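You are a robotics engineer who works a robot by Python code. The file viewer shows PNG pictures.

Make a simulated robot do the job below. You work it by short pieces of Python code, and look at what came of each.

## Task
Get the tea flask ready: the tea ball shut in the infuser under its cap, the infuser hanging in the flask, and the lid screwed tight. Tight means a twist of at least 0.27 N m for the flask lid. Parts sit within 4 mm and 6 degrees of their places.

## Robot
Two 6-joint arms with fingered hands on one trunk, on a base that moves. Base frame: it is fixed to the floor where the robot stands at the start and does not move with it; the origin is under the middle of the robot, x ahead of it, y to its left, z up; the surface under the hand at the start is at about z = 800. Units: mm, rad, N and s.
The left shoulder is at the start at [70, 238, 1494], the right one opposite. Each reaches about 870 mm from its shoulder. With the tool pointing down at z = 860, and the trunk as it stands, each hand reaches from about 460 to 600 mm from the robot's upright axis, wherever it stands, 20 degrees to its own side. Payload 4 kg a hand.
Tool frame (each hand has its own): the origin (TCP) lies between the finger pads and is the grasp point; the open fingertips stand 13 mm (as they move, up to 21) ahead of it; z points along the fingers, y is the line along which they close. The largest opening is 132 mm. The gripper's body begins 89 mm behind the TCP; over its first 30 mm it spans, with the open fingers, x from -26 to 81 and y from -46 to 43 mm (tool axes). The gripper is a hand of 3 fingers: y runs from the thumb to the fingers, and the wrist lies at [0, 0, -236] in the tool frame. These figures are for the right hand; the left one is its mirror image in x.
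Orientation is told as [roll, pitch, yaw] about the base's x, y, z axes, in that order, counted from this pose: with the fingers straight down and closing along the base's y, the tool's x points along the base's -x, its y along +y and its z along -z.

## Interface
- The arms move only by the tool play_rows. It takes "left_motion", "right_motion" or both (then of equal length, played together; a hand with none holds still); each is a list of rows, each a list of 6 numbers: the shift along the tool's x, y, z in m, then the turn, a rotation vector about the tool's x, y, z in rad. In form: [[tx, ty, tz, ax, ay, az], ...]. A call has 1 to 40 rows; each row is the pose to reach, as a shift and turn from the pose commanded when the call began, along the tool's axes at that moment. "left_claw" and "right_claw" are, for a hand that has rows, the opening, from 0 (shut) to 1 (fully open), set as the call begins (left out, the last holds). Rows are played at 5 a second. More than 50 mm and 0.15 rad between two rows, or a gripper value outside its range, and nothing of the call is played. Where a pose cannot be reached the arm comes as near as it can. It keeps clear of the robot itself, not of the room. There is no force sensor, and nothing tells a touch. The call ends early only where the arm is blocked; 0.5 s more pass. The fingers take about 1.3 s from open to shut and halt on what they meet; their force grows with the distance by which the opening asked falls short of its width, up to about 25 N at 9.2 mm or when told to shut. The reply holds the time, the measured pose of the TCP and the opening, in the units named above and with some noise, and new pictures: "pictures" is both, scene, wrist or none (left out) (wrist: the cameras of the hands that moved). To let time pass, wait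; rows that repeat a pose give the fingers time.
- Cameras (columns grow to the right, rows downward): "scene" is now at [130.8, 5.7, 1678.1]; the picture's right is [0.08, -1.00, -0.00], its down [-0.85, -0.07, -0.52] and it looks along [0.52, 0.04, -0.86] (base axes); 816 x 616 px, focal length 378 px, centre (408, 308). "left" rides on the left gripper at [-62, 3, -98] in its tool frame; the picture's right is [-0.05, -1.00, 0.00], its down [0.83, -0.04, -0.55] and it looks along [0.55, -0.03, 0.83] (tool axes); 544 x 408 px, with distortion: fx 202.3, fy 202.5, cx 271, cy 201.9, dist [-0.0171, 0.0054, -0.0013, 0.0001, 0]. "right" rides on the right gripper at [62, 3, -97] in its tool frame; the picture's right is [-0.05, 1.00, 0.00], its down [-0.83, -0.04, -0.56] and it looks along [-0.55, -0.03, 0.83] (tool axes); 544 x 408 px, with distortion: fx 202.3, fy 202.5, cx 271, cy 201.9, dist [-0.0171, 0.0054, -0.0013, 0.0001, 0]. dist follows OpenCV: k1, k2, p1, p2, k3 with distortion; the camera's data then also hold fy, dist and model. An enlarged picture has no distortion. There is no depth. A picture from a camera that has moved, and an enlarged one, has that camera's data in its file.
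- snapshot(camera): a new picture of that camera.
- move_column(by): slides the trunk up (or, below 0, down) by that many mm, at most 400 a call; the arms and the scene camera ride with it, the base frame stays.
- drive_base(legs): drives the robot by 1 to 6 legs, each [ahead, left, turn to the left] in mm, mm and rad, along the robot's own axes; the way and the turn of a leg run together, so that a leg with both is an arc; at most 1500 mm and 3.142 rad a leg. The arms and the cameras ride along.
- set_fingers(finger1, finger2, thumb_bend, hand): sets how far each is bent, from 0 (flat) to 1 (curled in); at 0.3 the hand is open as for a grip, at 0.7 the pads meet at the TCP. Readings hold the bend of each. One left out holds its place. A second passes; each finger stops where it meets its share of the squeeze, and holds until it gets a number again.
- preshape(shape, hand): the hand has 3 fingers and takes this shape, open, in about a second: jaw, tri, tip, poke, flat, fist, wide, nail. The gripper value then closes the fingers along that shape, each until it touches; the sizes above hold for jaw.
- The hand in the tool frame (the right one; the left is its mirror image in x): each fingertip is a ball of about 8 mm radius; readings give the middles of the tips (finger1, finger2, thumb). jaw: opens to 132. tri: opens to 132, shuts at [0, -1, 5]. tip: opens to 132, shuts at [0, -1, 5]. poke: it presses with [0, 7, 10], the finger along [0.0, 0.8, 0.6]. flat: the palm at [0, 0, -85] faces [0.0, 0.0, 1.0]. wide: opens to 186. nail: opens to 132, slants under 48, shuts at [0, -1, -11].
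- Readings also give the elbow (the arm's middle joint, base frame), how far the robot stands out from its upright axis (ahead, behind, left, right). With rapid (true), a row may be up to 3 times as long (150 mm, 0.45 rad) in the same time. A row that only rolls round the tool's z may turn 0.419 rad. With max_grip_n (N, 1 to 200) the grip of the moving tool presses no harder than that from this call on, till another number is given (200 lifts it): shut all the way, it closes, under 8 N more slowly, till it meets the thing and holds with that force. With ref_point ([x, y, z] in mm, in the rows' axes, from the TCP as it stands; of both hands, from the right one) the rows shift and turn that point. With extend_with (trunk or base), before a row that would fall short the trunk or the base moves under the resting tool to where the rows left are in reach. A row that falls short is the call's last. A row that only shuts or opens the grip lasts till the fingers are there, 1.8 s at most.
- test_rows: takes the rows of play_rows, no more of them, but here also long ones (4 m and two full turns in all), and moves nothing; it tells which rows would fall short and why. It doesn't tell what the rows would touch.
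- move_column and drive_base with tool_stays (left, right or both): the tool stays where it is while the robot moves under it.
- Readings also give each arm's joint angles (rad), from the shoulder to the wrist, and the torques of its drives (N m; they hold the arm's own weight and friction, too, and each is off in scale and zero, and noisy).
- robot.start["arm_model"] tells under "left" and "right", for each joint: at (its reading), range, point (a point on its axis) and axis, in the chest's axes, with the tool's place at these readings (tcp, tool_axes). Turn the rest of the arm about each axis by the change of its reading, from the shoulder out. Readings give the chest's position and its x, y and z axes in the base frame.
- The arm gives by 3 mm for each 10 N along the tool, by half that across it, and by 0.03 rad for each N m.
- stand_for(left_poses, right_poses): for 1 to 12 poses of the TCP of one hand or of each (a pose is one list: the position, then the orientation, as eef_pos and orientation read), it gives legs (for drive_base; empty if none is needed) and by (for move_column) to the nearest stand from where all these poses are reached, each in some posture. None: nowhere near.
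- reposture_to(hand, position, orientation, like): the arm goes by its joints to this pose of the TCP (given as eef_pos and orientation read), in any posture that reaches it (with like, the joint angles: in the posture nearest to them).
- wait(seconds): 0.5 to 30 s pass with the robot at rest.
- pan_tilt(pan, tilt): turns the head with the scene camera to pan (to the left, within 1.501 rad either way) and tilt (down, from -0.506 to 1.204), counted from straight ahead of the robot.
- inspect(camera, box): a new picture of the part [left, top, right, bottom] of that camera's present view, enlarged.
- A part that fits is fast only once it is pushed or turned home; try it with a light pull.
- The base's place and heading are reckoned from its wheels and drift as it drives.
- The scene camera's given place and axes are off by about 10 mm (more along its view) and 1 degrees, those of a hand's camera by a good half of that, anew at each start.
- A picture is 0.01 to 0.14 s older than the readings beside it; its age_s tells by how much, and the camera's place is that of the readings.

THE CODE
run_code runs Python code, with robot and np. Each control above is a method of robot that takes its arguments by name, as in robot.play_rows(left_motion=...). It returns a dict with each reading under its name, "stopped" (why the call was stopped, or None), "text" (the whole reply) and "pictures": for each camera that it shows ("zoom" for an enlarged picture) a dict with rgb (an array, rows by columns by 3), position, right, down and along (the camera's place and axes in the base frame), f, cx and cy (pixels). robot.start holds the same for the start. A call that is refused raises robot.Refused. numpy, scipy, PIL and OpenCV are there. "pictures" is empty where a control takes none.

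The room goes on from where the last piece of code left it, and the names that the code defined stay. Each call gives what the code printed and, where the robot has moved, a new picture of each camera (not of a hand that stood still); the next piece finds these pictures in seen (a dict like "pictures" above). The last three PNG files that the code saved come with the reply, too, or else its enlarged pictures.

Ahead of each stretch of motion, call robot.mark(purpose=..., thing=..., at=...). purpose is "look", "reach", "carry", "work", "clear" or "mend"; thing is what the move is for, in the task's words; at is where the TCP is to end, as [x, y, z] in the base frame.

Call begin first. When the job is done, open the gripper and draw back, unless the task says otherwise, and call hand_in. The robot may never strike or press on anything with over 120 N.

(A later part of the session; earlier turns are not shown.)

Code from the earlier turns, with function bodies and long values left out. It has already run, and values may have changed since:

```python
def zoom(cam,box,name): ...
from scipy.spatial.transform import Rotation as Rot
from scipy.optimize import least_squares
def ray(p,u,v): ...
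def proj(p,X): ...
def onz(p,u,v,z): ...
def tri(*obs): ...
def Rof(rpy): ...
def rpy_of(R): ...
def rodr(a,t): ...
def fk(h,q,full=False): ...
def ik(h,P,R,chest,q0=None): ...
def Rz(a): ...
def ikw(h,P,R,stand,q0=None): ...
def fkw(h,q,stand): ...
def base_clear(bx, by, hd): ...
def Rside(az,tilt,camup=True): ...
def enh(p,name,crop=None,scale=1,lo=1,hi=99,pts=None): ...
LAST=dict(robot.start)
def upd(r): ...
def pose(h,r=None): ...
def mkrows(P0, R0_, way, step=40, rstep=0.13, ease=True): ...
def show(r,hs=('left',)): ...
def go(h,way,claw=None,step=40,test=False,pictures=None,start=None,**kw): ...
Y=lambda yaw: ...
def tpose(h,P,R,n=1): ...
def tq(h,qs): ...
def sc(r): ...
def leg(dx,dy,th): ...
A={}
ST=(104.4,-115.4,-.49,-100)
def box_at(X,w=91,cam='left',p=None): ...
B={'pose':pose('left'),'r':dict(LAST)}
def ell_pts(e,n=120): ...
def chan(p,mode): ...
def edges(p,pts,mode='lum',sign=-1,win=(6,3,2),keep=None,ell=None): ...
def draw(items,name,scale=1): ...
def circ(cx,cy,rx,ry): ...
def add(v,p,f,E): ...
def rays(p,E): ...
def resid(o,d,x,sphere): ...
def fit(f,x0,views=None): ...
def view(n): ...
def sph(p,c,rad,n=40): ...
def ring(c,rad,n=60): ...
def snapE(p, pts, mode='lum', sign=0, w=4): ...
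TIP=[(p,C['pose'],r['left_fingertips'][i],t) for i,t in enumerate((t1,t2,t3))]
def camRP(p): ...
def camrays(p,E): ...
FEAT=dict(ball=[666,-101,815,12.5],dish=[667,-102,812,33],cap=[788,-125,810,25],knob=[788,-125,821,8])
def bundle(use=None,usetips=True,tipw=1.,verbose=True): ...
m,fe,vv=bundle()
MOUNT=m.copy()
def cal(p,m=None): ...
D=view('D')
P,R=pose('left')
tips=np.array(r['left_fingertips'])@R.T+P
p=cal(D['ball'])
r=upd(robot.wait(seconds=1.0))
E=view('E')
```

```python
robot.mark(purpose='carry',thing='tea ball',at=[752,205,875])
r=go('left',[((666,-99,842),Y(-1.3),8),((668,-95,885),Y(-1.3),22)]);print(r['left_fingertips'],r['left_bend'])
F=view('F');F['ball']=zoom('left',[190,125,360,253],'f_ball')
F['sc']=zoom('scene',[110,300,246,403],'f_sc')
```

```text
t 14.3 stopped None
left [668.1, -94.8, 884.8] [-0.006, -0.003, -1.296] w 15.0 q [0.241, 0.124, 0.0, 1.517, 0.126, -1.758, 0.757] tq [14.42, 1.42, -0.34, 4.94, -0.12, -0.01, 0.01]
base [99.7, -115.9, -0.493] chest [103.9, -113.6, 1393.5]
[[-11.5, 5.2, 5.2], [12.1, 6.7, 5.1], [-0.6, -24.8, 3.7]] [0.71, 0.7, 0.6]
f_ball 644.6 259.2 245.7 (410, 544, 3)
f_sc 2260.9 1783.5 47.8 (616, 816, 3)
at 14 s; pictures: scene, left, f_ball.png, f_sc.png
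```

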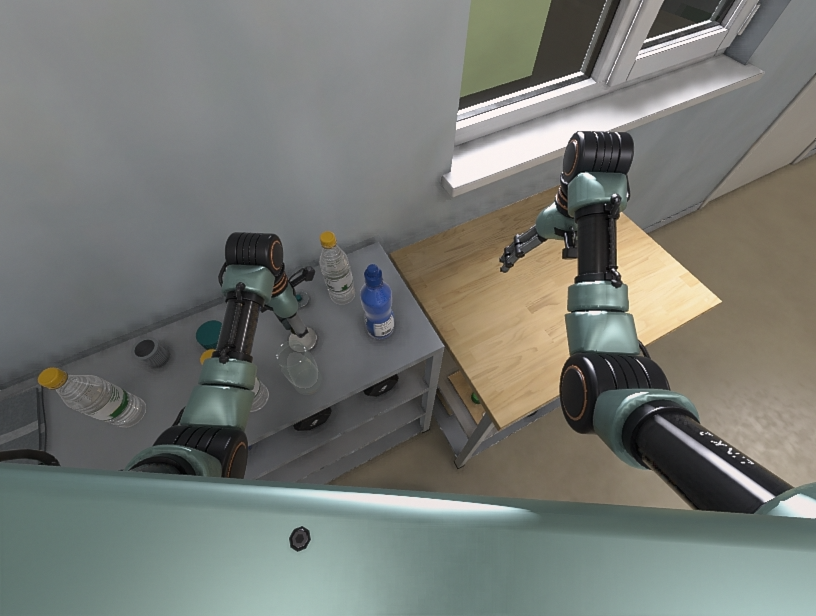

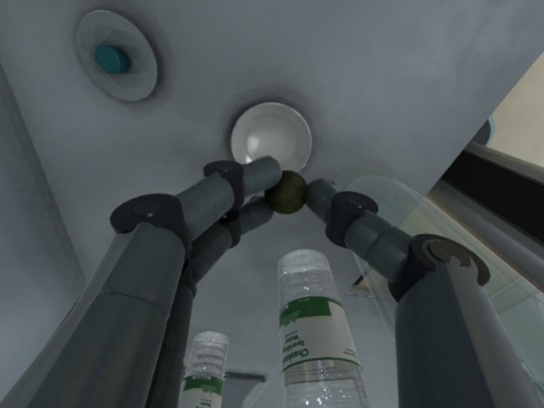

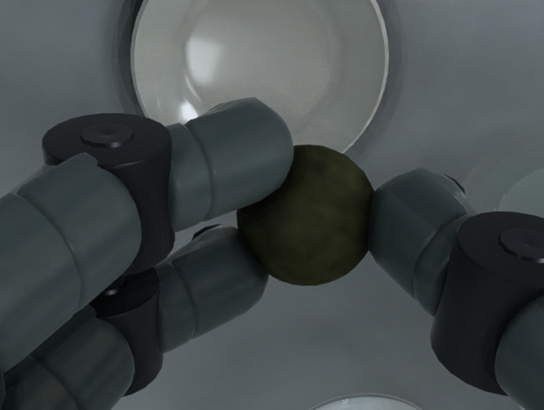

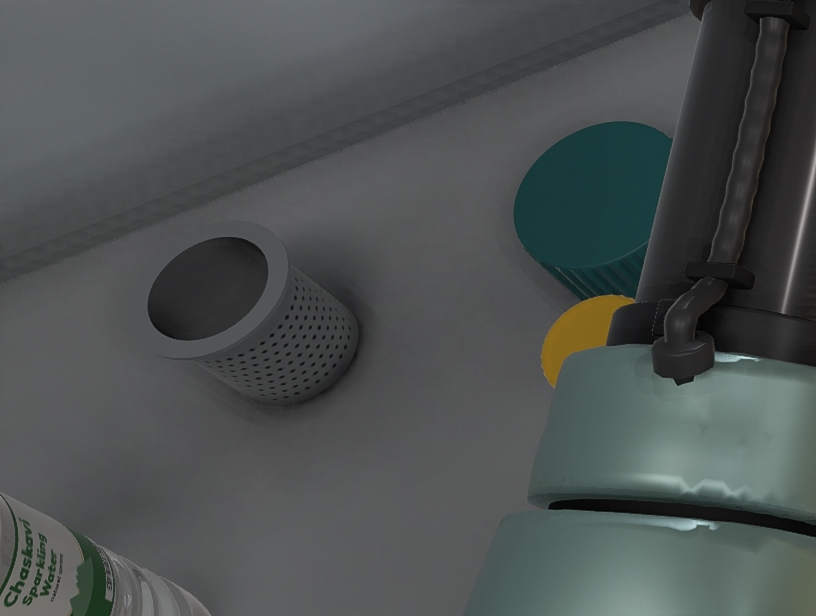

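```python
for z in (850,860,870): print('inf',onz(cal(A['inf']),164,339,z),onz(F['sc'],208,288,z))
print('inf base',onz(cal(A['inf']),207,270,800),'lid',onz(cal(A['inf']),267,127,832),onz(cal(A['inf']),290,85,800))
af=cal(A['full']);bf=cal(B['full'])
print('A',tri((af,288,303),(bf,297,410)),onz(af,281,205,800),onz(af,288,303,1018))
print('C',onz(af,171,360,1018),onz(af,203,262,800),tri((af,171,360),(seen['scene'],48,376)))
print('flask',onz(cal(A['flask']),303,287,950),onz(cal(A['flask']),195,108,800))
print('wall',[onz(af,u,v,800) for u,v in [(164,5),(143,120)]],[onz(bf,u,v,800) for u,v in [(111,5),(105,140)]], onz(cal(F['full']),80,270,800))
OBST={'A':[(579,40,800,960,32),(579,40,960,1022,17)],'C':[(660,272,800,960,32),(660,272,960,1022,17)],'B':[(795,-232,800,960,32),(795,-232,960,1010,17)],'blue':[(640,-287,800,960,36),(640,-287,960,1020,20)],'flask':[(566,-83,800,952,31)]}
def dcyl(X,c):
    dr=np.maximum(0,np.hypot(X[:,0]-c[0],X[:,1]-c[1])-c[4]);dz=np.maximum(0,X[:,2]-c[3]);return np.hypot(dr,dz)
def body(h,P,R,q,st,w=30):
    J=fkw(h,q,st);s=np.linspace(0,1,12)[:,None];sx=-1 if h=='left' else 1
    parts={'upper':(J[1]+(J[3]-J[1])*s,55),'elbow':(J[3][None],75),'fore':(J[3]+(J[5]-J[3])*s,45),'wrist':(J[5][None],65)}
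    T=lambda X:np.array(X,float)@R.T+P
    parts['hand']=(T([[0,0,z] for z in(-130,-160,-190)]),45);parts['palm']=(T([[0,y,-100] for y in(-20,0,20)]),28)
    parts['cam']=(T([[sx*62,0,-100]]),24)
    k=max(58+w*.15,w/2+10)
    parts['fing']=(T([[x,sg*y,z] for x in(-12,12) for sg in(-1,1) for y,z in((w/2+8,5),(k,-40),(45,-75))]),11)
    return parts
def clear(h,path,st,w=30,skip=(),q0=None):
    worst={};q=q0 or LAST[h+'_joint angles'];mg=9
    for P,R in path:
        r_=ikw(h,P,R,st,q);q=r_[0];mg=min(mg,sc(r_))
        for pn,(X,rad) in body(h,np.array(P,float),R,q,st,w).items():
            ds={o:min(dcyl(X,c).min() for c in cs)-rad for o,cs in OBST.items() if o not in skip}
            ds['wall']=(((np.array([862,-120])-X[:,:2])@[.997,.075]).min()-rad)
            for o,d in ds.items():
                if o not in worst or d<worst[o][0]:worst[o]=(round(float(d)),pn,np.round(P).tolist())
    print('joint margin',round(mg,2),worst)
def dense(h,way,start=None):
    Pa,Ra=start or pose(h);out=[]
    for w in way:
        Pb,Rb=np.array(w[0],float),w[1];rv=Rot.from_matrix(Ra.T@Rb).as_rotvec();n=max(1,int(np.linalg.norm(Pb-Pa)/25+np.linalg.norm(rv)/.3))
        out+=[(Pa+(Pb-Pa)*i/n,Ra@Rot.from_rotvec(rv*i/n).as_matrix()) for i in range(1,n+1)];Pa,Ra=Pb,Rb
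    return out
way=[((705,-40,915),Y(-1.45)),((735,50,930),Y(-1.65)),((750,150,930),Y(-1.85)),((752,205,870),Y(-1.9))]
clear('left',dense('left',way),ST,15)
go('left',way,test=True);
```

```text
inf [762.42 221.08 850.  ] [754.08 207.1  850.  ]
inf [760.86 208.61 860.  ] [746.72 201.95 860.  ]
inf [759.29 196.13 870.  ] [739.37 196.8  870.  ]
inf base [762.6 218.6 800. ] lid [757.37  89.04 832.  ] [759.12  85.28 800.  ]
A (array([ 567.36,   58.83, 1000.31]), [0.2, 0.2]) [576.8   43.79 800.  ] [ 585.53   33.8  1018.  ]
C [ 657.05  267.08 1018.  ] [655.5  294.07 800.  ] (array([ 652.13,  272.69, 1011.33]), [6.1, 6.1])
flask [568.68 -79.03 950.  ] [564.14 -74.6  800.  ]
wall [array([ 864.45, -139.4 ,  800.  ]), array([858.68,  15.34, 800.  ])] [array([ 863.1 , -118.18,  800.  ]), array([853.67,  15.41, 800.  ])] [850.12 133.88 800.  ]
joint margin 0.2 {'A': (41, 'fing', [720.0, 5.0, 922.0]), 'C': (10, 'fing', [752.0, 205.0, 870.0]), 'B': (88, 'cam', [680.0, -77.0, 895.0]), 'blue': (105, 'cam', [680.0, -77.0, 895.0]), 'flask': (11, 'fing', [680.0, -77.0, 895.0]), 'wall': (14, 'fing', [752.0, 205.0, 870.0])}
11 every row is in reach
left fingertips at the last pose, as now bent (base frame): [[753.0, 192.0, 865.0], [763.0, 214.0, 865.0], [729.0, 213.0, 866.0]]
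at 14 s; pictures: scene
```

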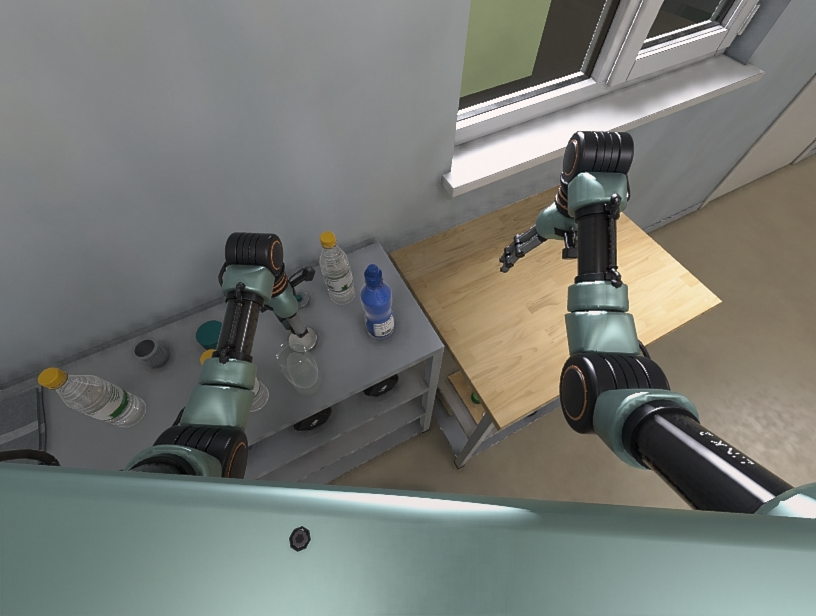

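```python
def intool(p,ps,u,v,x):
    o,d=ray(p,u,v);P,R=ps;o=R.T@(o-P);d=R.T@d;return o+d*(x-o[0])/d[0]
print('knuckles',intool(cal(F['full']),F['pose'],146,208,-23),intool(cal(F['full']),F['pose'],223,166,-22),intool(cal(F['full']),F['pose'],452,250,-12),intool(cal(F['full']),F['pose'],357,199,-10))
eb=edges(F['ball'],circ(305,214,69,70),'olive',-1,keep=lambda u,v:(v>262 and u>272 and u<360) or(v<185 and u>300))
o,d=rays(cal(F['ball']),eb);P,R=F['pose']
s=least_squares(lambda x:resid(o,d,np.r_[x,11.4],True),P+R@[0,-8,6]);BALLT=R.T@(s.x-P);print('ball in tool',BALLT)
way=[((705,-40,915),Y(-1.6)),((738,50,925),Y(-2.15)),((750,150,925),Y(-2.7)),((757,195,912),Y(-2.85))]
clear('left',dense('left',way+[((762,205,872),Y(-2.85))]),ST,15)
r=go('left',way,test=True);assert r['text'].startswith('every')
r=go('left',way)
G=view('G');G['inf']=zoom('left',box_at((761,212,850),170,p=cal(G['full'])),'g_inf')
G['lid']=zoom('left',box_at((758,88,820),170,p=cal(G['full'])),'g_lid')
```

```text
knuckles [-23.    34.5  -39.61] [-22.    20.34  -9.13] [-12.   -53.21 -40.89] [-10.   -35.6  -10.68]
ball in tool [-1.27 -7.1   7.33]
joint margin 0.2 {'A': (42, 'fing', [712.0, -22.0, 917.0]), 'C': (29, 'fing', [757.0, 195.0, 912.0]), 'B': (90, 'cam', [680.0, -77.0, 895.0]), 'blue': (103, 'cam', [680.0, -77.0, 895.0]), 'flask': (12, 'fing', [680.0, -77.0, 895.0]), 'wall': (10, 'wrist', [762.0, 205.0, 872.0])}
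15 every row is in reach
left fingertips at the last pose, as now bent (base frame): [[747.0, 187.0, 907.0], [770.0, 192.0, 907.0], [750.0, 219.0, 908.0]]
t 18.4 stopped None
left [755.5, 194.6, 912.0] [-0.008, 0.004, -2.846] w 14.9 q [0.155, 0.848, 0.0, 1.246, 0.829, -1.504, -1.026] tq [10.19, 11.0, -0.21, 3.52, -0.01, 0.01, 0.03]
base [99.7, -115.9, -0.493] chest [103.8, -111.9, 1394.3]
g_inf 644.2 210.9 314.4 (410, 544, 3)
g_lid 637.4 682.8 527.7 (410, 544, 3)
at 18 s; pictures: scene, left, g_inf.png, g_lid.png
```

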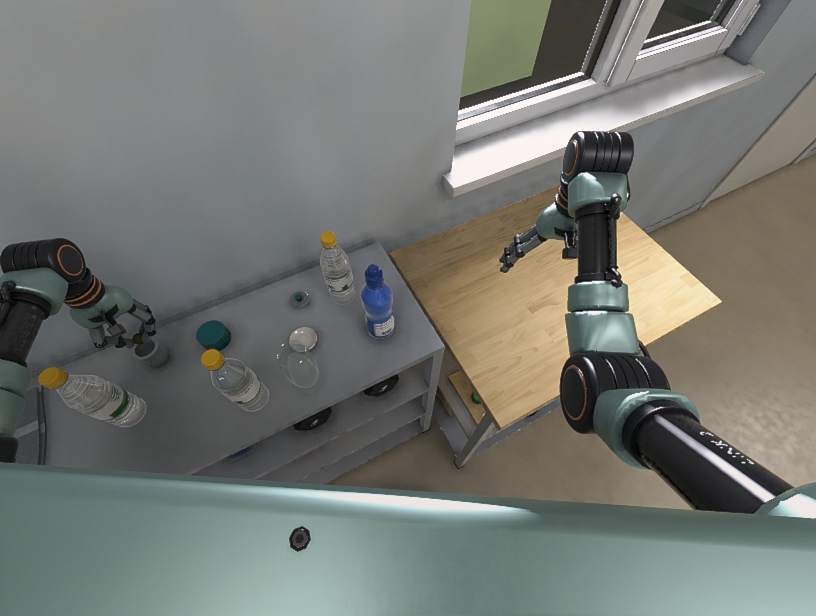

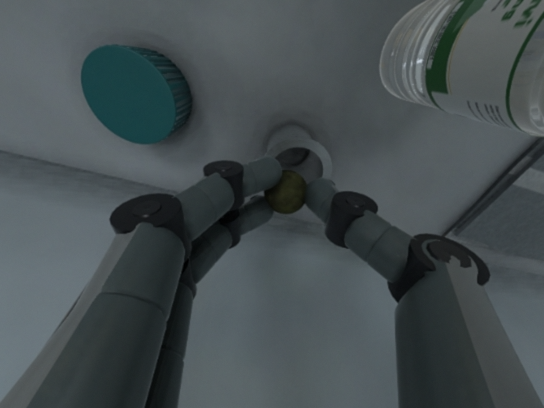

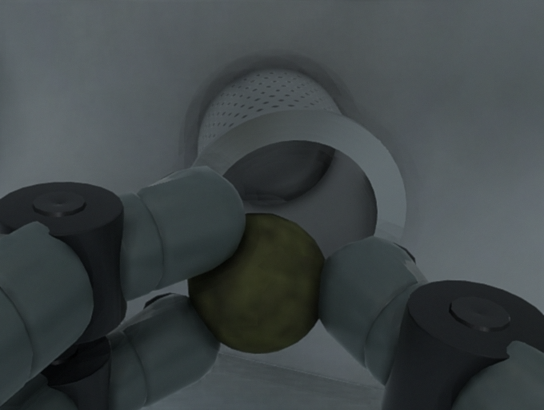

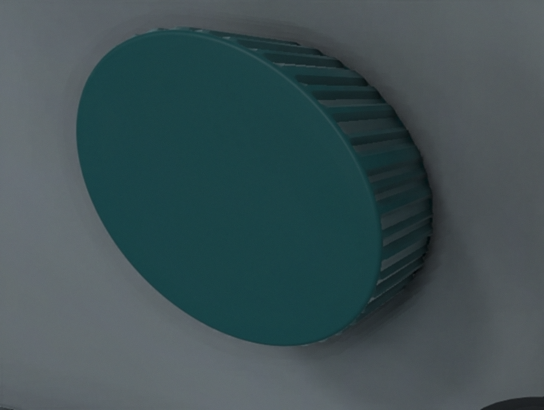

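```python
p=G['inf']
i1=add('G',p,'infin',snapE(p,[(224,174),(243,155),(270,143),(300,140),(335,149),(362,170),(376,200),(376,226)],w=3))
o1=add('G',p,'infout',snapE(p,[(203,156),(232,126),(270,111),(310,109),(350,119),(383,145),(403,180),(407,218)],w=3))
p=A['inf']
i2=add('A',p,'infin',edges(p,[(120,333),(140,313),(175,317),(207,345),(203,363),(175,372),(140,361)],sign=1,win=(4,2)))
l2=add('A',p,'lid',edges(p,[(193,110),(205,82),(245,66),(300,80),(340,130),(333,168),(288,189),(230,172),(203,142)],'teal',keep=lambda u,v:v>u*.3+30,win=(4,2)))
p=G['lid']
l1=add('G',p,'lid',edges(p,[(76,125),(100,58),(170,30),(270,68),(355,160),(383,250),(355,320),(285,346),(180,305),(103,220)],'teal',keep=lambda u,v:v>u*1.15-70,win=(4,2)))
draw([(G['inf'],[i1,o1]),(A['inf'],[i2,l2]),(G['lid'],[l1])],'d1')
p=D['ball'];add('D',p,'ball',edges(p,circ(254,199,67,68),sign=1));add('D',p,'dish',edges(p,circ(256,164,175,159),keep=lambda u,v:v<90 or v>295))
FEAT.update(infin=[761,212,856,18],infout=[761,212,856,24],lid=[758,88,832,30])
m,fe,vv=bundle(use=['ball','dish','cap','knob','infin','lid'])
o,d=rays(cal(G['inf'],m),o1);s=least_squares(lambda x:resid(o,d,np.r_[x[:2],fe['infin'][2],x[2]],False),[761,212,24]);print('flange',s.x)
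```

```text
mount [-0.91 -0.05 15.41 -0.87  0.72  5.05] sd [0.72 0.76 1.85 2.88 3.51 4.23] in tool [ 8.55  0.5  12.85] tipr 8.47 cost 61.2
  ball [665.58 -97.65 817.55  11.56] sd [0.71 1.06 1.94 0.07]
  cap [ 780.85 -118.87  808.23   23.92] sd [0.83 0.79 1.98 0.11]
  dish [665.36 -97.09 811.96  31.75] sd [0.71 1.05 1.95 0.15]
  infin [761.1  215.78 856.66  20.44] sd [1.17 1.04 1.97 0.18]
  knob [ 780.71 -118.89  818.82    7.32] sd [0.82 0.79 1.94 0.09]
  lid [756.45  87.32 836.19  31.5 ] sd [0.66 0.73 1.8  0.2 ]
  view A [ 0.06 -0.47 -0.09 -1.39 -0.4   0.58]
  view B [-0.06  0.17  1.19  0.95  0.01  0.35]
  view C [ 0.36  0.35 -1.04  0.41 -0.14 -1.22]
  view D [-0.34 -0.05  0.21  0.14  0.72  0.26]
  view G [-0.01 -0.06 -0.12 -0.21  0.09 -0.09]
flange [760.79 215.75  27.15]
at 18 s; pictures: d1.png
```

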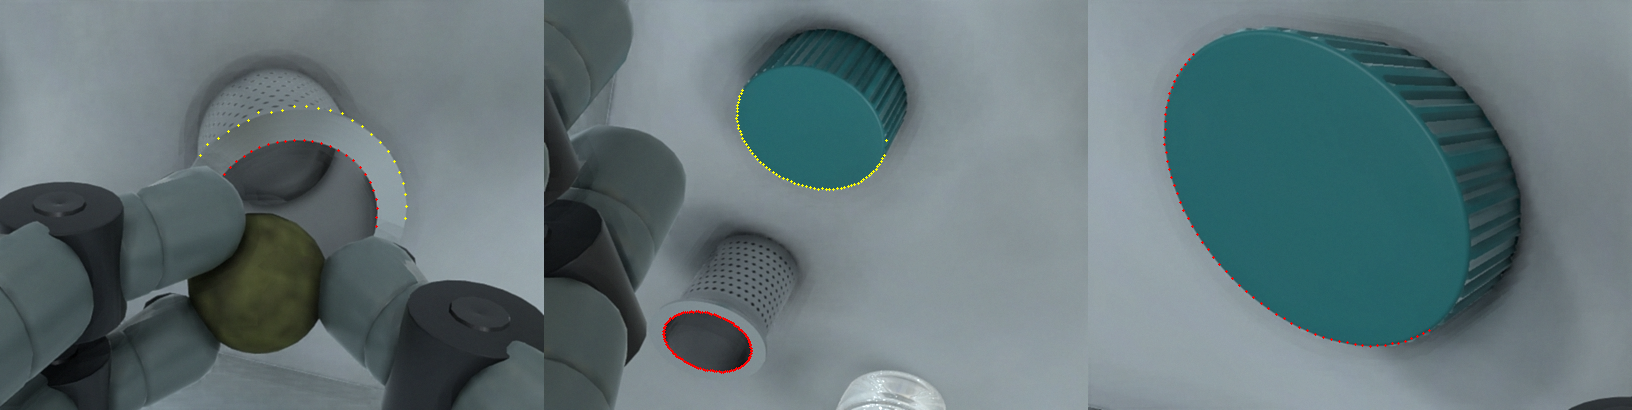

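```python
FEAT.update({k:list(v) for k,v in fe.items()});MOUNT=m.copy()
R=Y(-2.85);T=np.array([761,215.8,0])-R@BALLT;T[2]=874.5;print(T)
r=go('left',[(T+[0,0,14],R,20),(T,R,10)])
H=view('H');H['inf']=zoom('left',[190,125,370,261],'h_inf')
H['sc']=zoom('scene',[80,290,216,393],'h_sc')
```

```text
[764.26 209.36 874.5 ]
t 20.2 stopped None
left [765.5, 209.7, 874.4] [0.007, 0.002, -2.853] w 14.9 q [0.232, 0.787, 0.0, 1.038, 0.777, -1.414, -1.166] tq [11.07, 10.73, -0.22, 3.79, 0.01, 0.12, -0.02]
base [99.7, -115.9, -0.493] chest [103.9, -112.1, 1394.3]
h_inf 607.1 244.6 231.2 (410, 544, 3)
h_sc 2260.9 1963.0 107.7 (616, 816, 3)
at 20 s; pictures: scene, left, h_inf.png, h_sc.png
```

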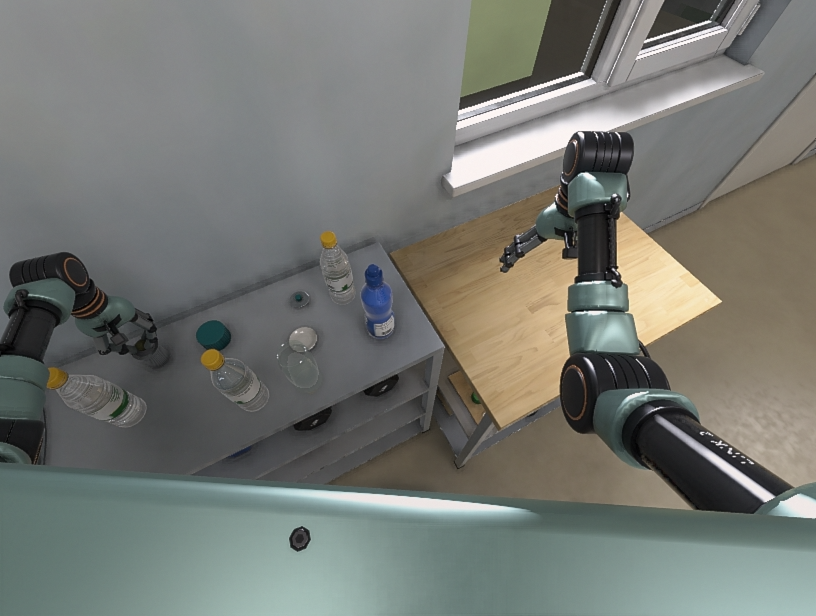

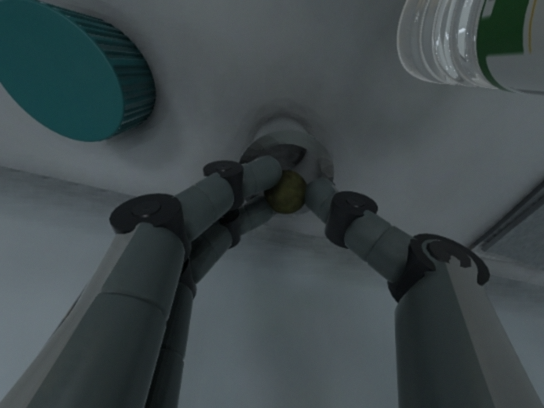

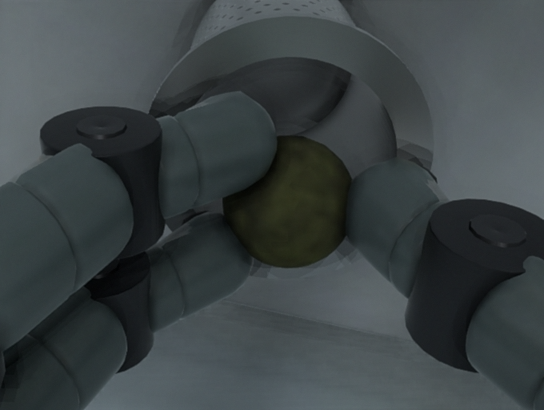

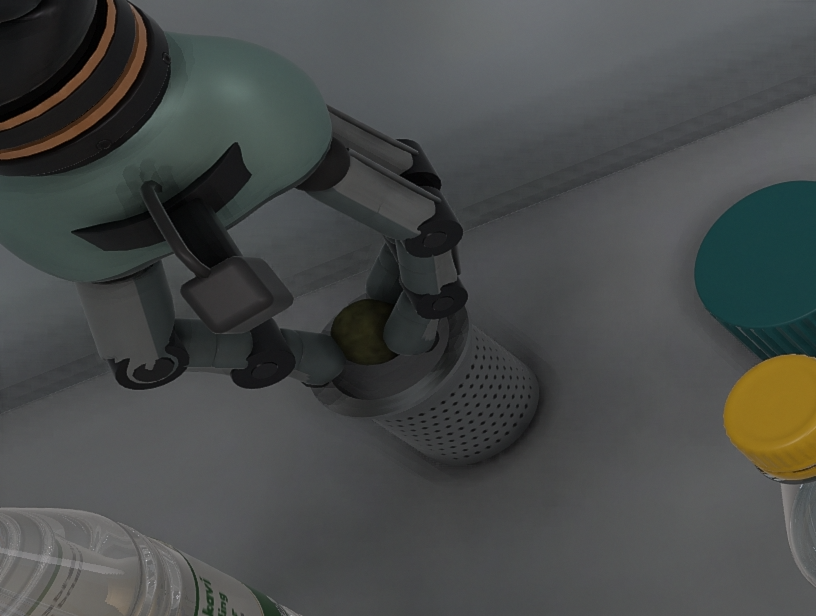

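```python
robot.mark(purpose='clear',thing='tea ball',at=[762,205,905])
P,R=pose('left')
rows=[[0,0,0,0,0,0]]*4+mkrows(P,R,[((762,205,905),Y(-2.85),16)])
r=upd(robot.play_rows(left_motion=rows,left_claw=40/132,max_grip_n=25));show(r);print(r['left_fingertips'])
I=view('I');I['inf']=zoom('left',box_at((761,216,850),130,p=cal(I['full'])),'i_inf')
I['sc']=zoom('scene',[80,290,216,393],'i_sc')
```

```text
t 22.6 stopped None
left [762.6, 205.1, 906.0] [0.0, -0.002, -2.855] w 40.3 q [0.199, 0.838, 0.0, 1.155, 0.82, -1.487, -1.1] tq [11.67, 10.43, -0.11, 3.06, 0.03, -0.03, -0.01]
base [99.7, -115.9, -0.493] chest [103.5, -112.0, 1394.3]
[[-12.5, 28.8, 4.7], [12.4, 27.9, 4.6], [-0.2, -29.5, 3.4]]
i_inf 843.0 204.9 383.7 (410, 544, 3)
i_sc 2260.9 1963.0 107.7 (616, 816, 3)
at 23 s; pictures: scene, left, i_inf.png, i_sc.png
```

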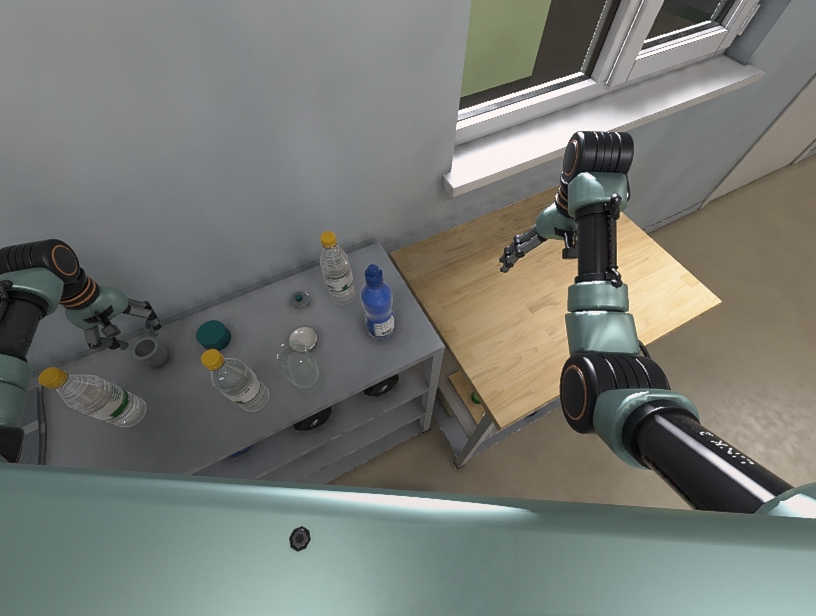

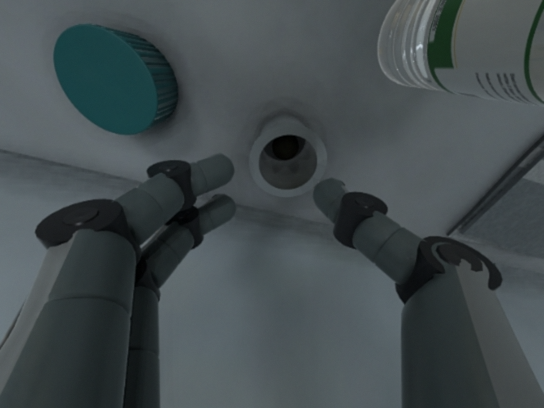

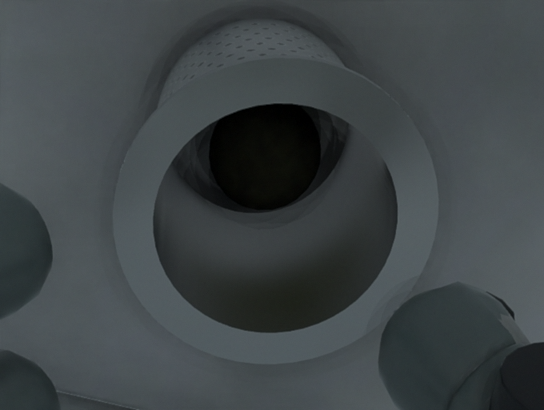

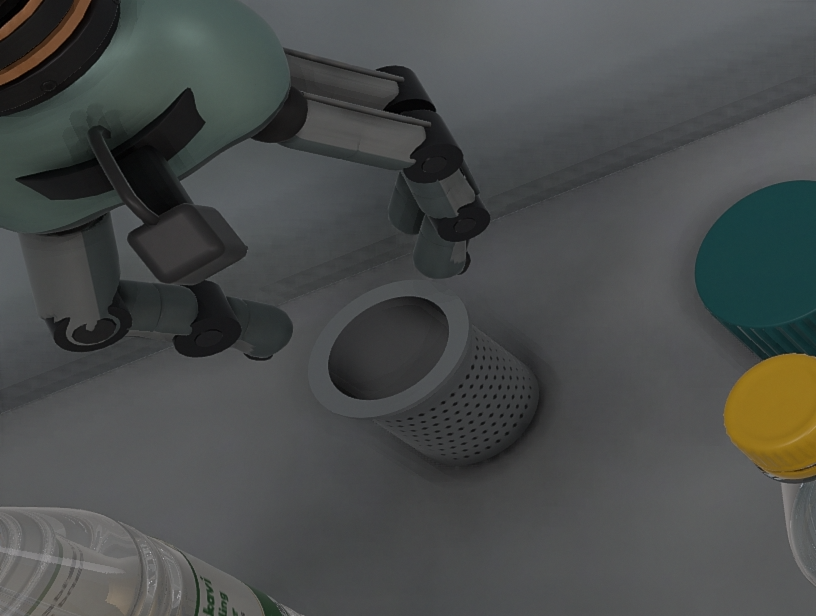

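```python
p=I['inf']
i1=add('I',p,'infin',edges(p,circ(276,218,122,114),sign=1,win=(4,2)))
o1=add('I',p,'infout',edges(p,circ(276,211,163,153),sign=0,win=(4,2),keep=lambda u,v:not(u>370 and v>270) and v>130))
draw([(p,[i1,o1])],'d1')
m,fe,vv=bundle(use=['ball','dish','cap','knob','infin','lid'])
FEAT.update({k:list(v) for k,v in fe.items()});MOUNT=m.copy()
print('wall',[onz(cal(I['full']),u,v,799) for u,v in [(5,150),(100,175),(270,215)]])
way=[((762,100,900),Y(-2.9)),((772,-40,890),Y(-3.05)),((779,-117,872),Y(-3.1))]
for dz in(-100,-135):
    st=ST[:3]+(dz,)
    clear('left',dense('left',way+[((781,-119,821),Y(-3.1))]),st,20)
    print(ikw('left',(781,-119,821),Y(-3.1),st)[0],ikw('left',(761,216,880),Y(-2.85),st)[0],ikw('left',(761,216,940),Y(-2.85),st)[0])
go('left',way+[((781,-119,821),Y(-3.1))],test=True);
```

```text
mount [-0.87 -0.1  15.33 -1.24  0.26  5.77] sd [0.71 0.76 1.85 2.81 3.42 4.12] in tool [ 8.46  0.47 12.8 ] tipr 8.46 cost 62.0
  ball [665.6  -97.65 817.59  11.56] sd [0.71 1.06 1.94 0.07]
  cap [ 780.86 -118.97  808.27   23.92] sd [0.83 0.75 1.98 0.11]
  dish [665.38 -97.08 812.03  31.76] sd [0.71 1.05 1.95 0.15]
  infin [761.47 216.07 856.56  20.49] sd [1.09 0.87 1.85 0.17]
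  knob [ 780.72 -119.    818.86    7.32] sd [0.82 0.75 1.95 0.09]
  lid [756.68  87.42 836.11  31.54] sd [0.6  0.68 1.74 0.19]
  view A [ 0.07 -0.55 -0.06 -1.33 -0.48  0.53]
  view B [-0.05  0.16  1.21  0.88 -0.02  0.34]
  view C [ 0.36  0.37 -1.03  0.4  -0.15 -1.24]
  view D [-0.34 -0.02  0.21  0.17  0.71  0.26]
  view G [ 0.16  0.11 -0.03  0.22 -0.35 -0.05]
  view I [-0.19 -0.18 -0.12 -0.33  0.44 -0.04]
wall [array([859.65, -36.02, 799.  ]), array([858.56,  48.48, 799.  ]), array([849.76, 233.51, 799.  ])]
joint margin 0.37 {'A': (66, 'fore', [770.0, -17.0, 892.0]), 'C': (40, 'fing', [762.0, 179.0, 904.0]), 'B': (10, 'fing', [781.0, -119.0, 821.0]), 'blue': (122, 'fing', [779.0, -117.0, 872.0]), 'flask': (96, 'cam', [774.0, -66.0, 884.0]), 'wall': (12, 'wrist', [762.0, 179.0, 904.0])}
[ 0.79  0.13  0.    0.45  0.09 -1.24 -1.16] [ 0.21  0.81  0.    1.06  0.8  -1.43 -1.16] [ 0.16  0.93  0.    1.23  0.92 -1.53 -1.06]
joint margin 0.27 {'A': (43, 'fore', [772.0, -40.0, 890.0]), 'C': (40, 'fing', [762.0, 179.0, 904.0]), 'B': (10, 'fing', [781.0, -119.0, 821.0]), 'blue': (122, 'fing', [779.0, -117.0, 872.0]), 'flask': (96, 'cam', [774.0, -66.0, 884.0]), 'wall': (12, 'wrist', [762.0, 179.0, 904.0])}
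[ 0.69  0.13  0.    0.73  0.1  -1.43 -1.14] [ 0.18  0.88  0.    1.17  0.86 -1.49 -1.1 ] [ 0.15  1.01  0.    1.31  0.99 -1.58 -1.01]
11 every row is in reach
left fingertips at the last pose, as now bent (base frame): [[771.0, -148.0, 815.0], [795.0, -147.0, 815.0], [781.0, -90.0, 816.0]]
at 23 s; pictures: scene, d1.png
```

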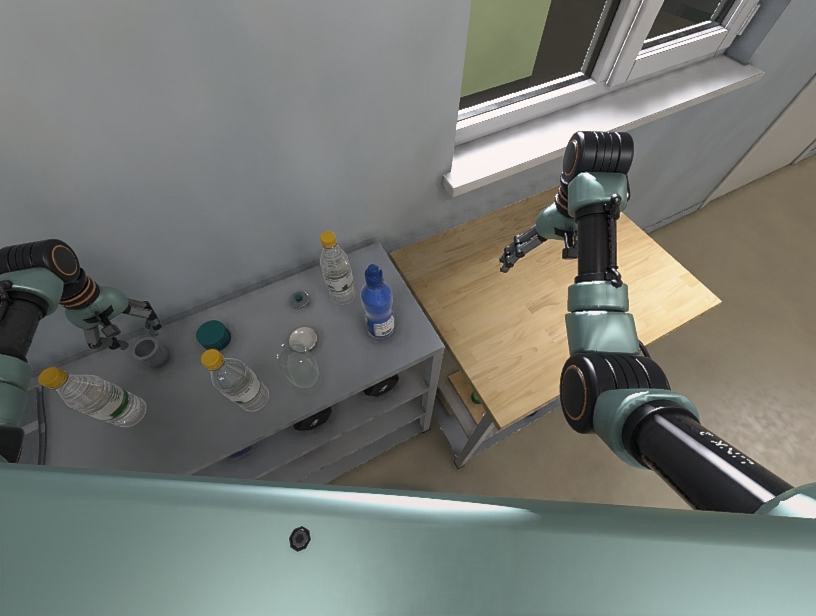

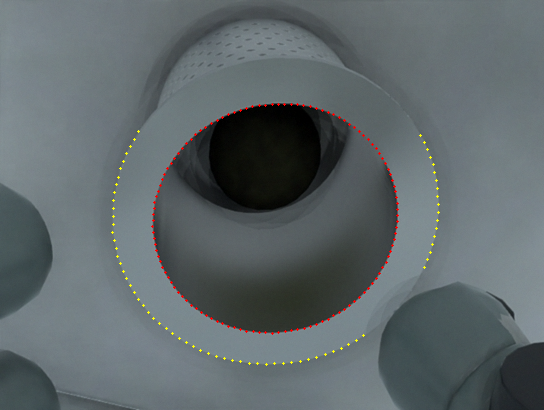

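```python
robot.mark(purpose='reach',thing='infuser cap',at=[781,-117,822])
way=[((762,100,900),Y(-2.95)),((772,-50,890),Y(-3.1)),((779,-110,872),Y(-3.15)),((781,-117,853),Y(-3.15),12)]
r=go('left',way,claw=24/132)
J=view('J');print(r['left_fingertips']);J['cap']=zoom('left',box_at((781,-119,820),140,p=cal(J['full'])),'j_cap')
J['sc']=zoom('scene',box_at((781,-140,860),136,cam='scene'),'j_sc')
```

```text
t 25.9 stopped None
left [780.9, -118.0, 851.9] [0.004, 0.001, 3.132] w 22.1 q [0.689, 0.136, 0.0, 0.723, 0.108, -1.412, -1.19] tq [20.62, 2.58, -0.23, 4.8, 0.03, 0.09, -0.02]
base [99.7, -115.9, -0.493] chest [104.4, -114.2, 1393.0]
[[-11.2, 20.7, 6.4], [11.8, 19.6, 5.6], [0.3, -20.4, 3.7]]
j_cap 783.1 275.9 338.1 (410, 544, 3)
j_sc 2268.2 1062.0 464.0 (616, 816, 3)
at 26 s; pictures: scene, left, j_cap.png, j_sc.png
```

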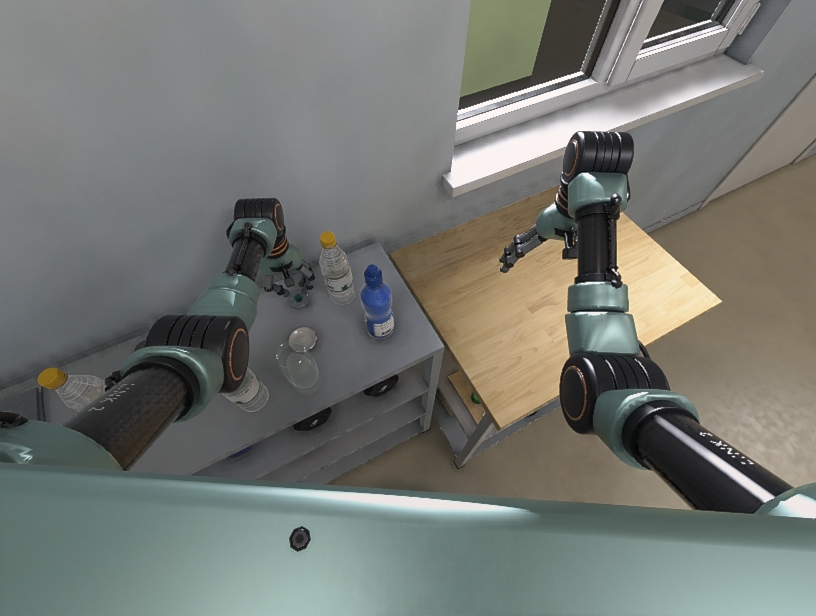

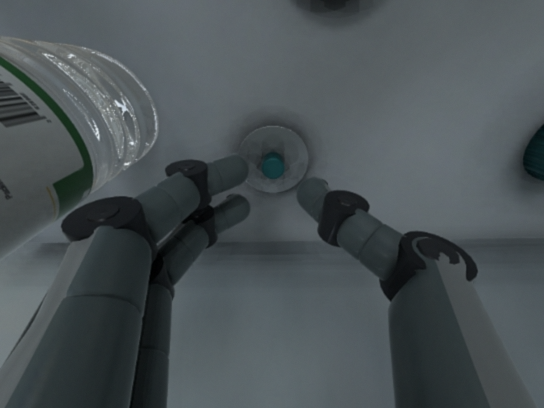

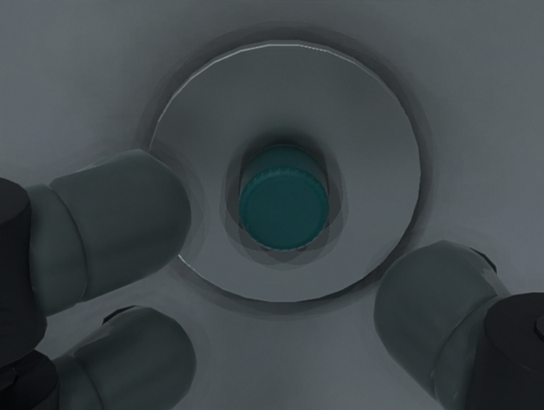

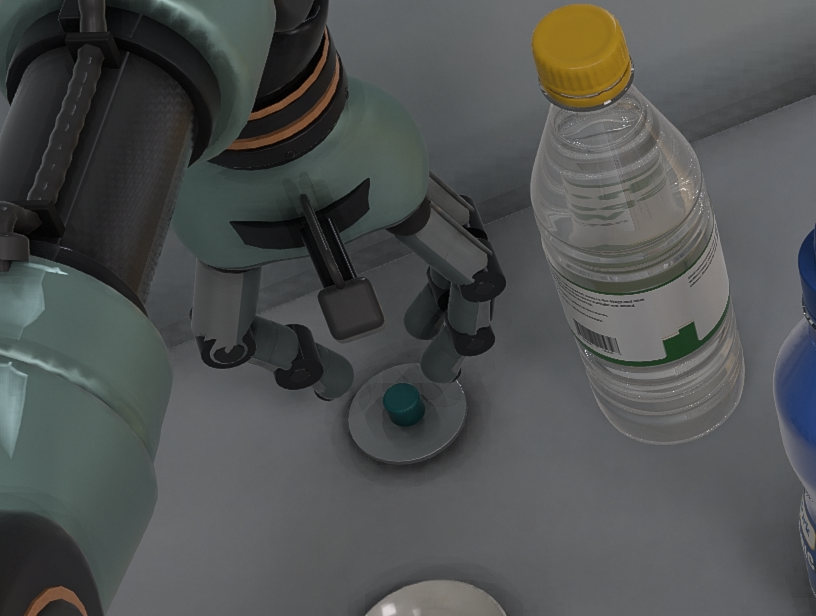

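```python
p=J['cap']
e1=add('J',p,'cap',edges(p,circ(284,171,137,131),sign=-1,win=(4,2),keep=lambda u,v:not(u<190 and 140<v<270) and v>90))
e2=add('J',p,'knob',edges(p,circ(284,208,44,42),'teal',win=(3,2),keep=lambda u,v:v>205))
t1=snapE(p,[(160,160),(181,183),(191,214),(185,241),(172,259)])
t2=snapE(p,[(160,311),(185,329),(196,358),(191,386),(178,403)])
t3=snapE(p,[(410,252),(386,275),(374,306),(380,338),(395,360)])
for x,t in zip(([-12,20.1,5.3],[12,20.1,5.3],[0,-20.8,3.9]),(t1,t2,t3)):TIP.append((p,J['pose'],x,t))
draw([(p,[e1,e2,t1,t2,t3])],'d1')
m,fe,vv=bundle(use=['ball','dish','cap','knob','infin','lid'])
FEAT.update({k:list(v) for k,v in fe.items()});MOUNT=m.copy()
def fit1(p,E,r,x0,z=None):
    o,d=rays(cal(p),E)
    if z is None: s=least_squares(lambda x:resid(o,d,np.r_[x,r],False),x0[:3],loss='soft_l1');return s.x
    s=least_squares(lambda x:resid(o,d,np.r_[x[:2],z,x[2]],False),[x0[0],x0[1],r],loss='soft_l1');return s.x
print(fit1(p,e1,fe['cap'][3],fe['cap']),fit1(p,e2,fe['knob'][3],fe['knob']))
```

```text
mount [-1.42  0.13 14.56 -0.62  2.22  3.29] sd [0.45 0.63 1.16 2.38 2.43 2.43] in tool [ 8.25  1.02 12.04] tipr 8.22 cost 66.3
  ball [666.11 -97.64 817.96  11.57] sd [0.43 0.55 1.48 0.07]
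  cap [ 781.64 -118.59  808.39   23.96] sd [0.49 0.46 1.47 0.1 ]
  dish [665.88 -97.07 812.35  31.8 ] sd [0.43 0.53 1.49 0.14]
  infin [760.95 215.52 857.85  20.41] sd [0.74 0.66 1.47 0.14]
  knob [ 781.52 -118.59  819.01    7.32] sd [0.48 0.46 1.44 0.07]
  lid [756.6   87.29 837.32  31.46] sd [0.5  0.55 1.34 0.17]
  view A [ 0.12 -0.38 -0.05 -1.06 -0.71  0.55]
  view B [ 0.02  0.25  1.08  1.29 -0.24  0.39]
  view C [ 0.51  0.51 -1.33  0.64  0.16 -1.31]
  view D [-0.26  0.1  -0.03  0.1   0.51  0.18]
  view G [ 0.15  0.13 -0.01  0.23 -0.3  -0.05]
  view I [-0.27 -0.18 -0.1  -0.31  0.51 -0.02]
  view J [-0.18 -0.45  0.22 -0.54  0.36 -0.28]
[ 781.93 -118.06  808.07] [ 781.84 -118.06  818.6 ]
at 26 s; pictures: d1.png
```

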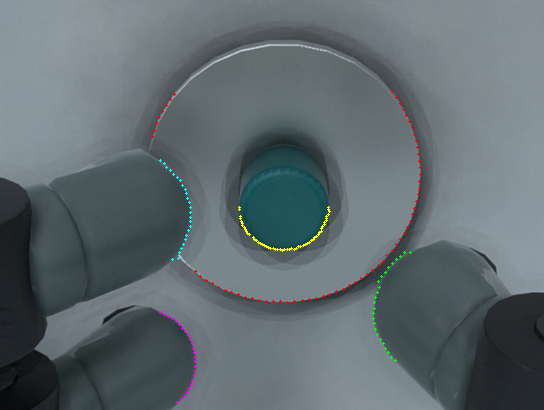

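```python
R=Y(-3.15)
r=go('left',[((781.8,-116.2,830),R,12),((781.8,-116.2,822.3),R,4)])
K=view('K');print(r['left_fingertips']);K['cap']=zoom('left',[200,135,340,241],'k_cap')
K['sc']=zoom('scene',box_at((781,-130,830),136,cam='scene'),'k_sc')
```

```text
t 27.0 stopped None
left [782.9, -116.0, 822.4] [-0.004, 0.001, 3.135] w 22.1 q [0.773, 0.129, 0.0, 0.475, 0.093, -1.25, -1.206] tq [20.52, 1.74, -0.1, 4.22, -0.05, 0.14, -0.04]
base [99.7, -115.9, -0.493] chest [104.1, -114.2, 1393.0]
[[-11.2, 20.7, 6.4], [11.8, 19.6, 5.6], [0.3, -20.4, 3.7]]
k_cap 780.8 275.9 258.2 (410, 544, 3)
k_sc 2260.9 1059.9 412.7 (616, 816, 3)
at 27 s; pictures: scene, left, k_cap.png, k_sc.png
```

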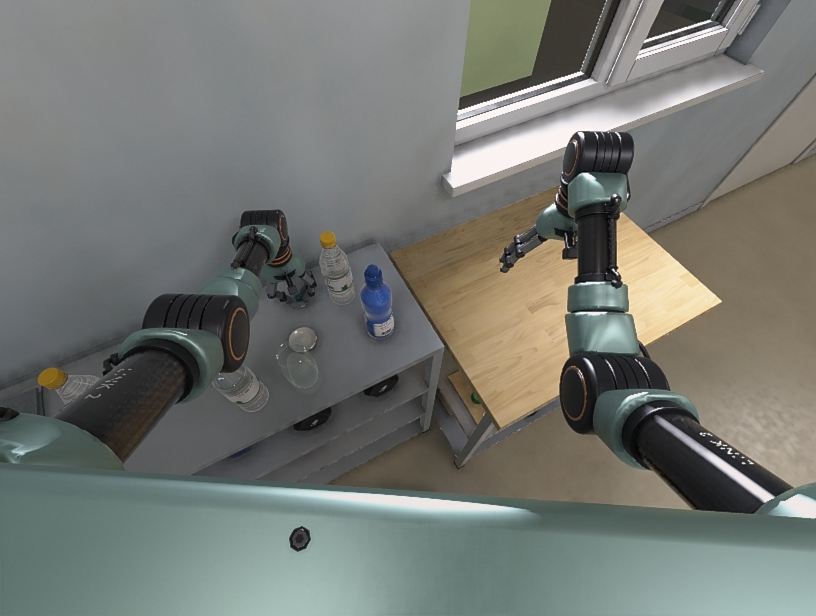

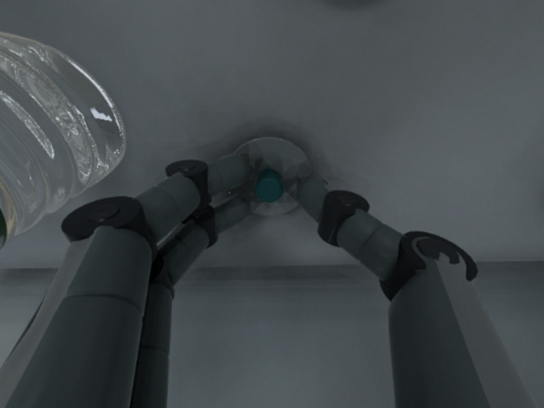

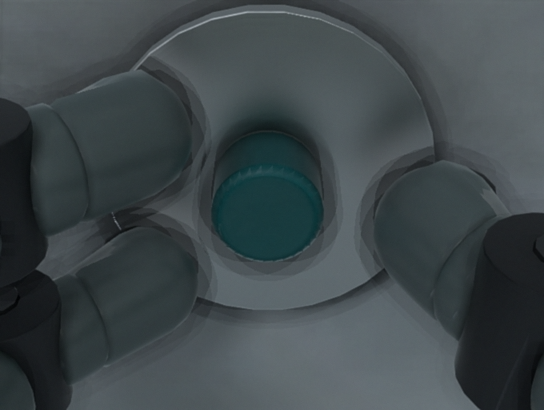

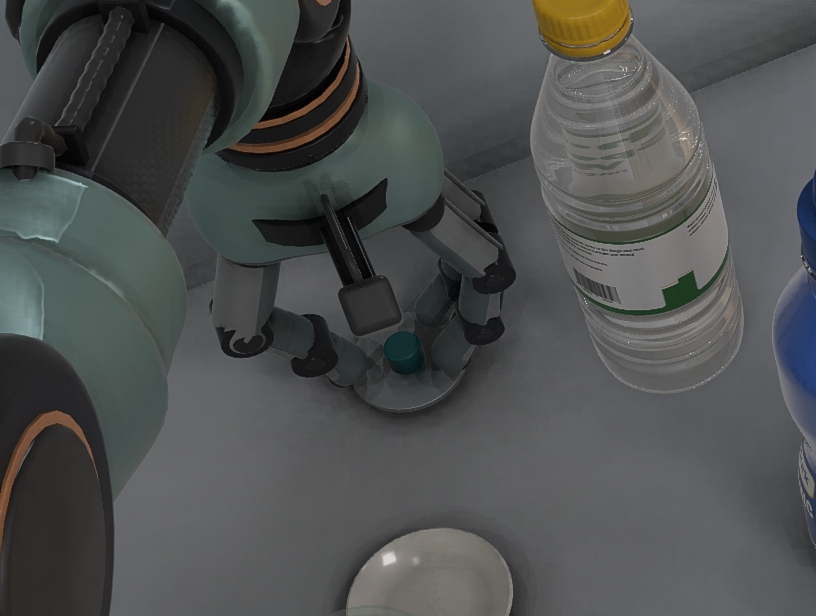

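```python
rows=[[-.0008,0,.0011,0,0,0]]*6
r=upd(robot.play_rows(left_motion=rows,left_claw=0.0,max_grip_n=20));show(r);print(r['left_fingertips'],r['left_bend'])
L_=view('L');L_['cap']=zoom('left',[200,135,340,241],'l_cap')
L_['sc']=zoom('scene',box_at((781,-130,830),136,cam='scene'),'l_sc')
```

```text
t 28.7 stopped None
left [782.5, -114.7, 820.6] [-0.004, 0.001, 3.135] w 7.0 q [0.763, 0.129, 0.0, 0.489, 0.093, -1.255, -1.206] tq [20.63, 1.77, -0.19, 3.75, 0.03, 0.06, -0.02]
base [99.7, -115.9, -0.491] chest [104.1, -114.1, 1393.0]
[[-11.1, 9.0, 5.5], [12.6, 0.6, 1.2], [0.3, -10.4, 3.3]] [0.7, 0.73, 0.67]
l_cap 780.8 275.9 258.2 (410, 544, 3)
l_sc 2260.9 1059.9 412.7 (616, 816, 3)
at 29 s; pictures: scene, left, l_cap.png, l_sc.png
```

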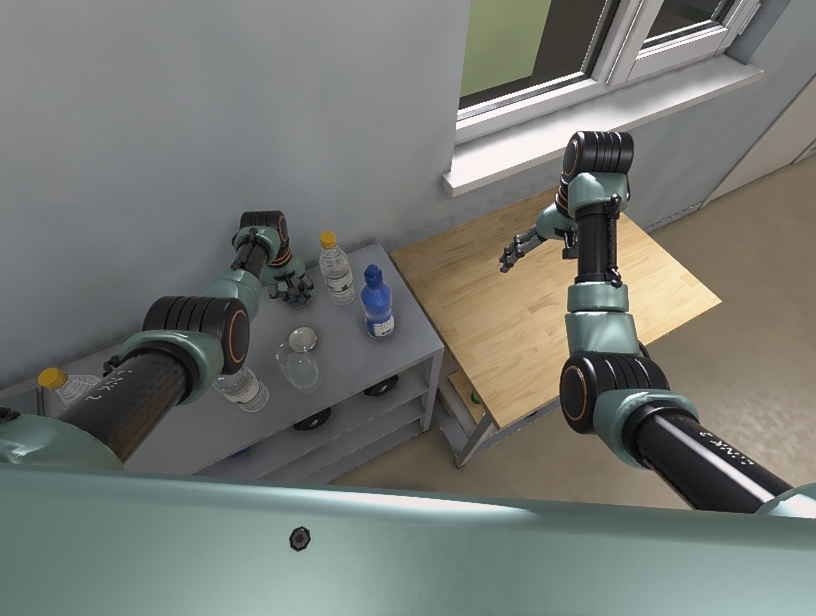

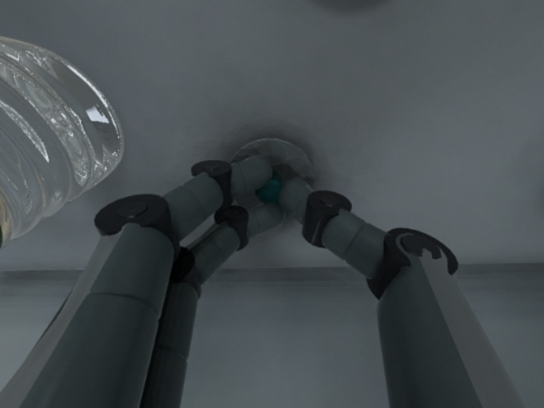

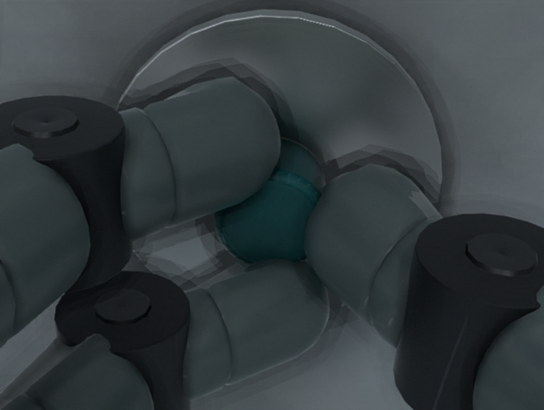

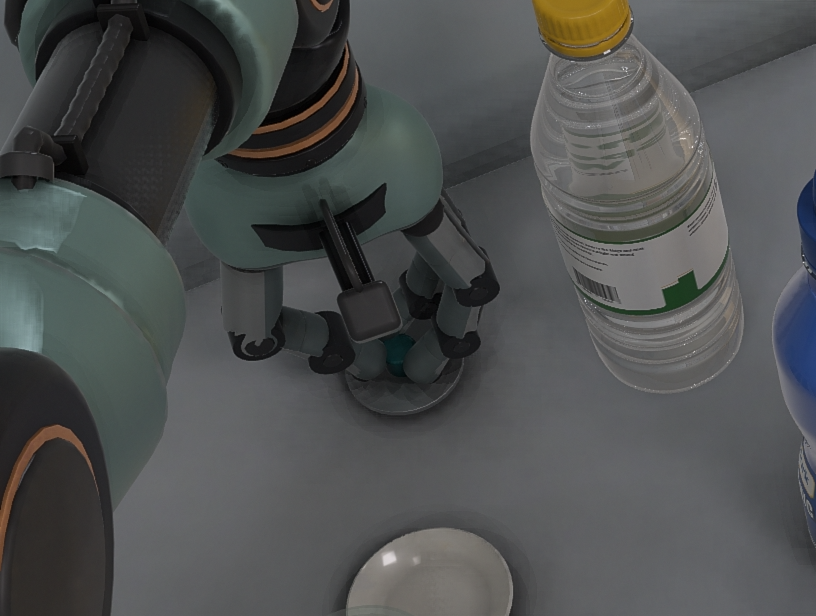

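```python
robot.mark(purpose='carry',thing='infuser cap',at=[762,214,885])
R=Y(-3.15)
r=go('left',[((782,-115,836),R,5),((779,-108,870),R,18)]);print(r['left_fingertips'],r['left_bend'])
M=view('M');M['cap']=zoom('left',[200,125,350,238],'m_cap')
M['sc']=zoom('scene',box_at((779,-108,870),136,cam='scene'),'m_sc')
```

```text
t 30.5 stopped None
left [778.2, -108.3, 870.5] [-0.006, 0.001, 3.135] w 3.5 q [0.632, 0.154, 0.0, 0.878, 0.119, -1.511, -1.185] tq [21.17, 2.02, -0.01, 4.65, -0.07, 0.04, -0.02]
base [99.7, -115.9, -0.493] chest [104.6, -114.2, 1393.0]
[[-12.1, 9.6, 4.2], [12.2, -0.7, 1.3], [-0.7, -10.0, 3.3]] [0.69, 0.74, 0.68]
m_cap 731.5 257.4 278.4 (410, 544, 3)
m_sc 2260.9 1143.6 448.5 (616, 816, 3)
at 31 s; pictures: scene, left, m_cap.png, m_sc.png
```

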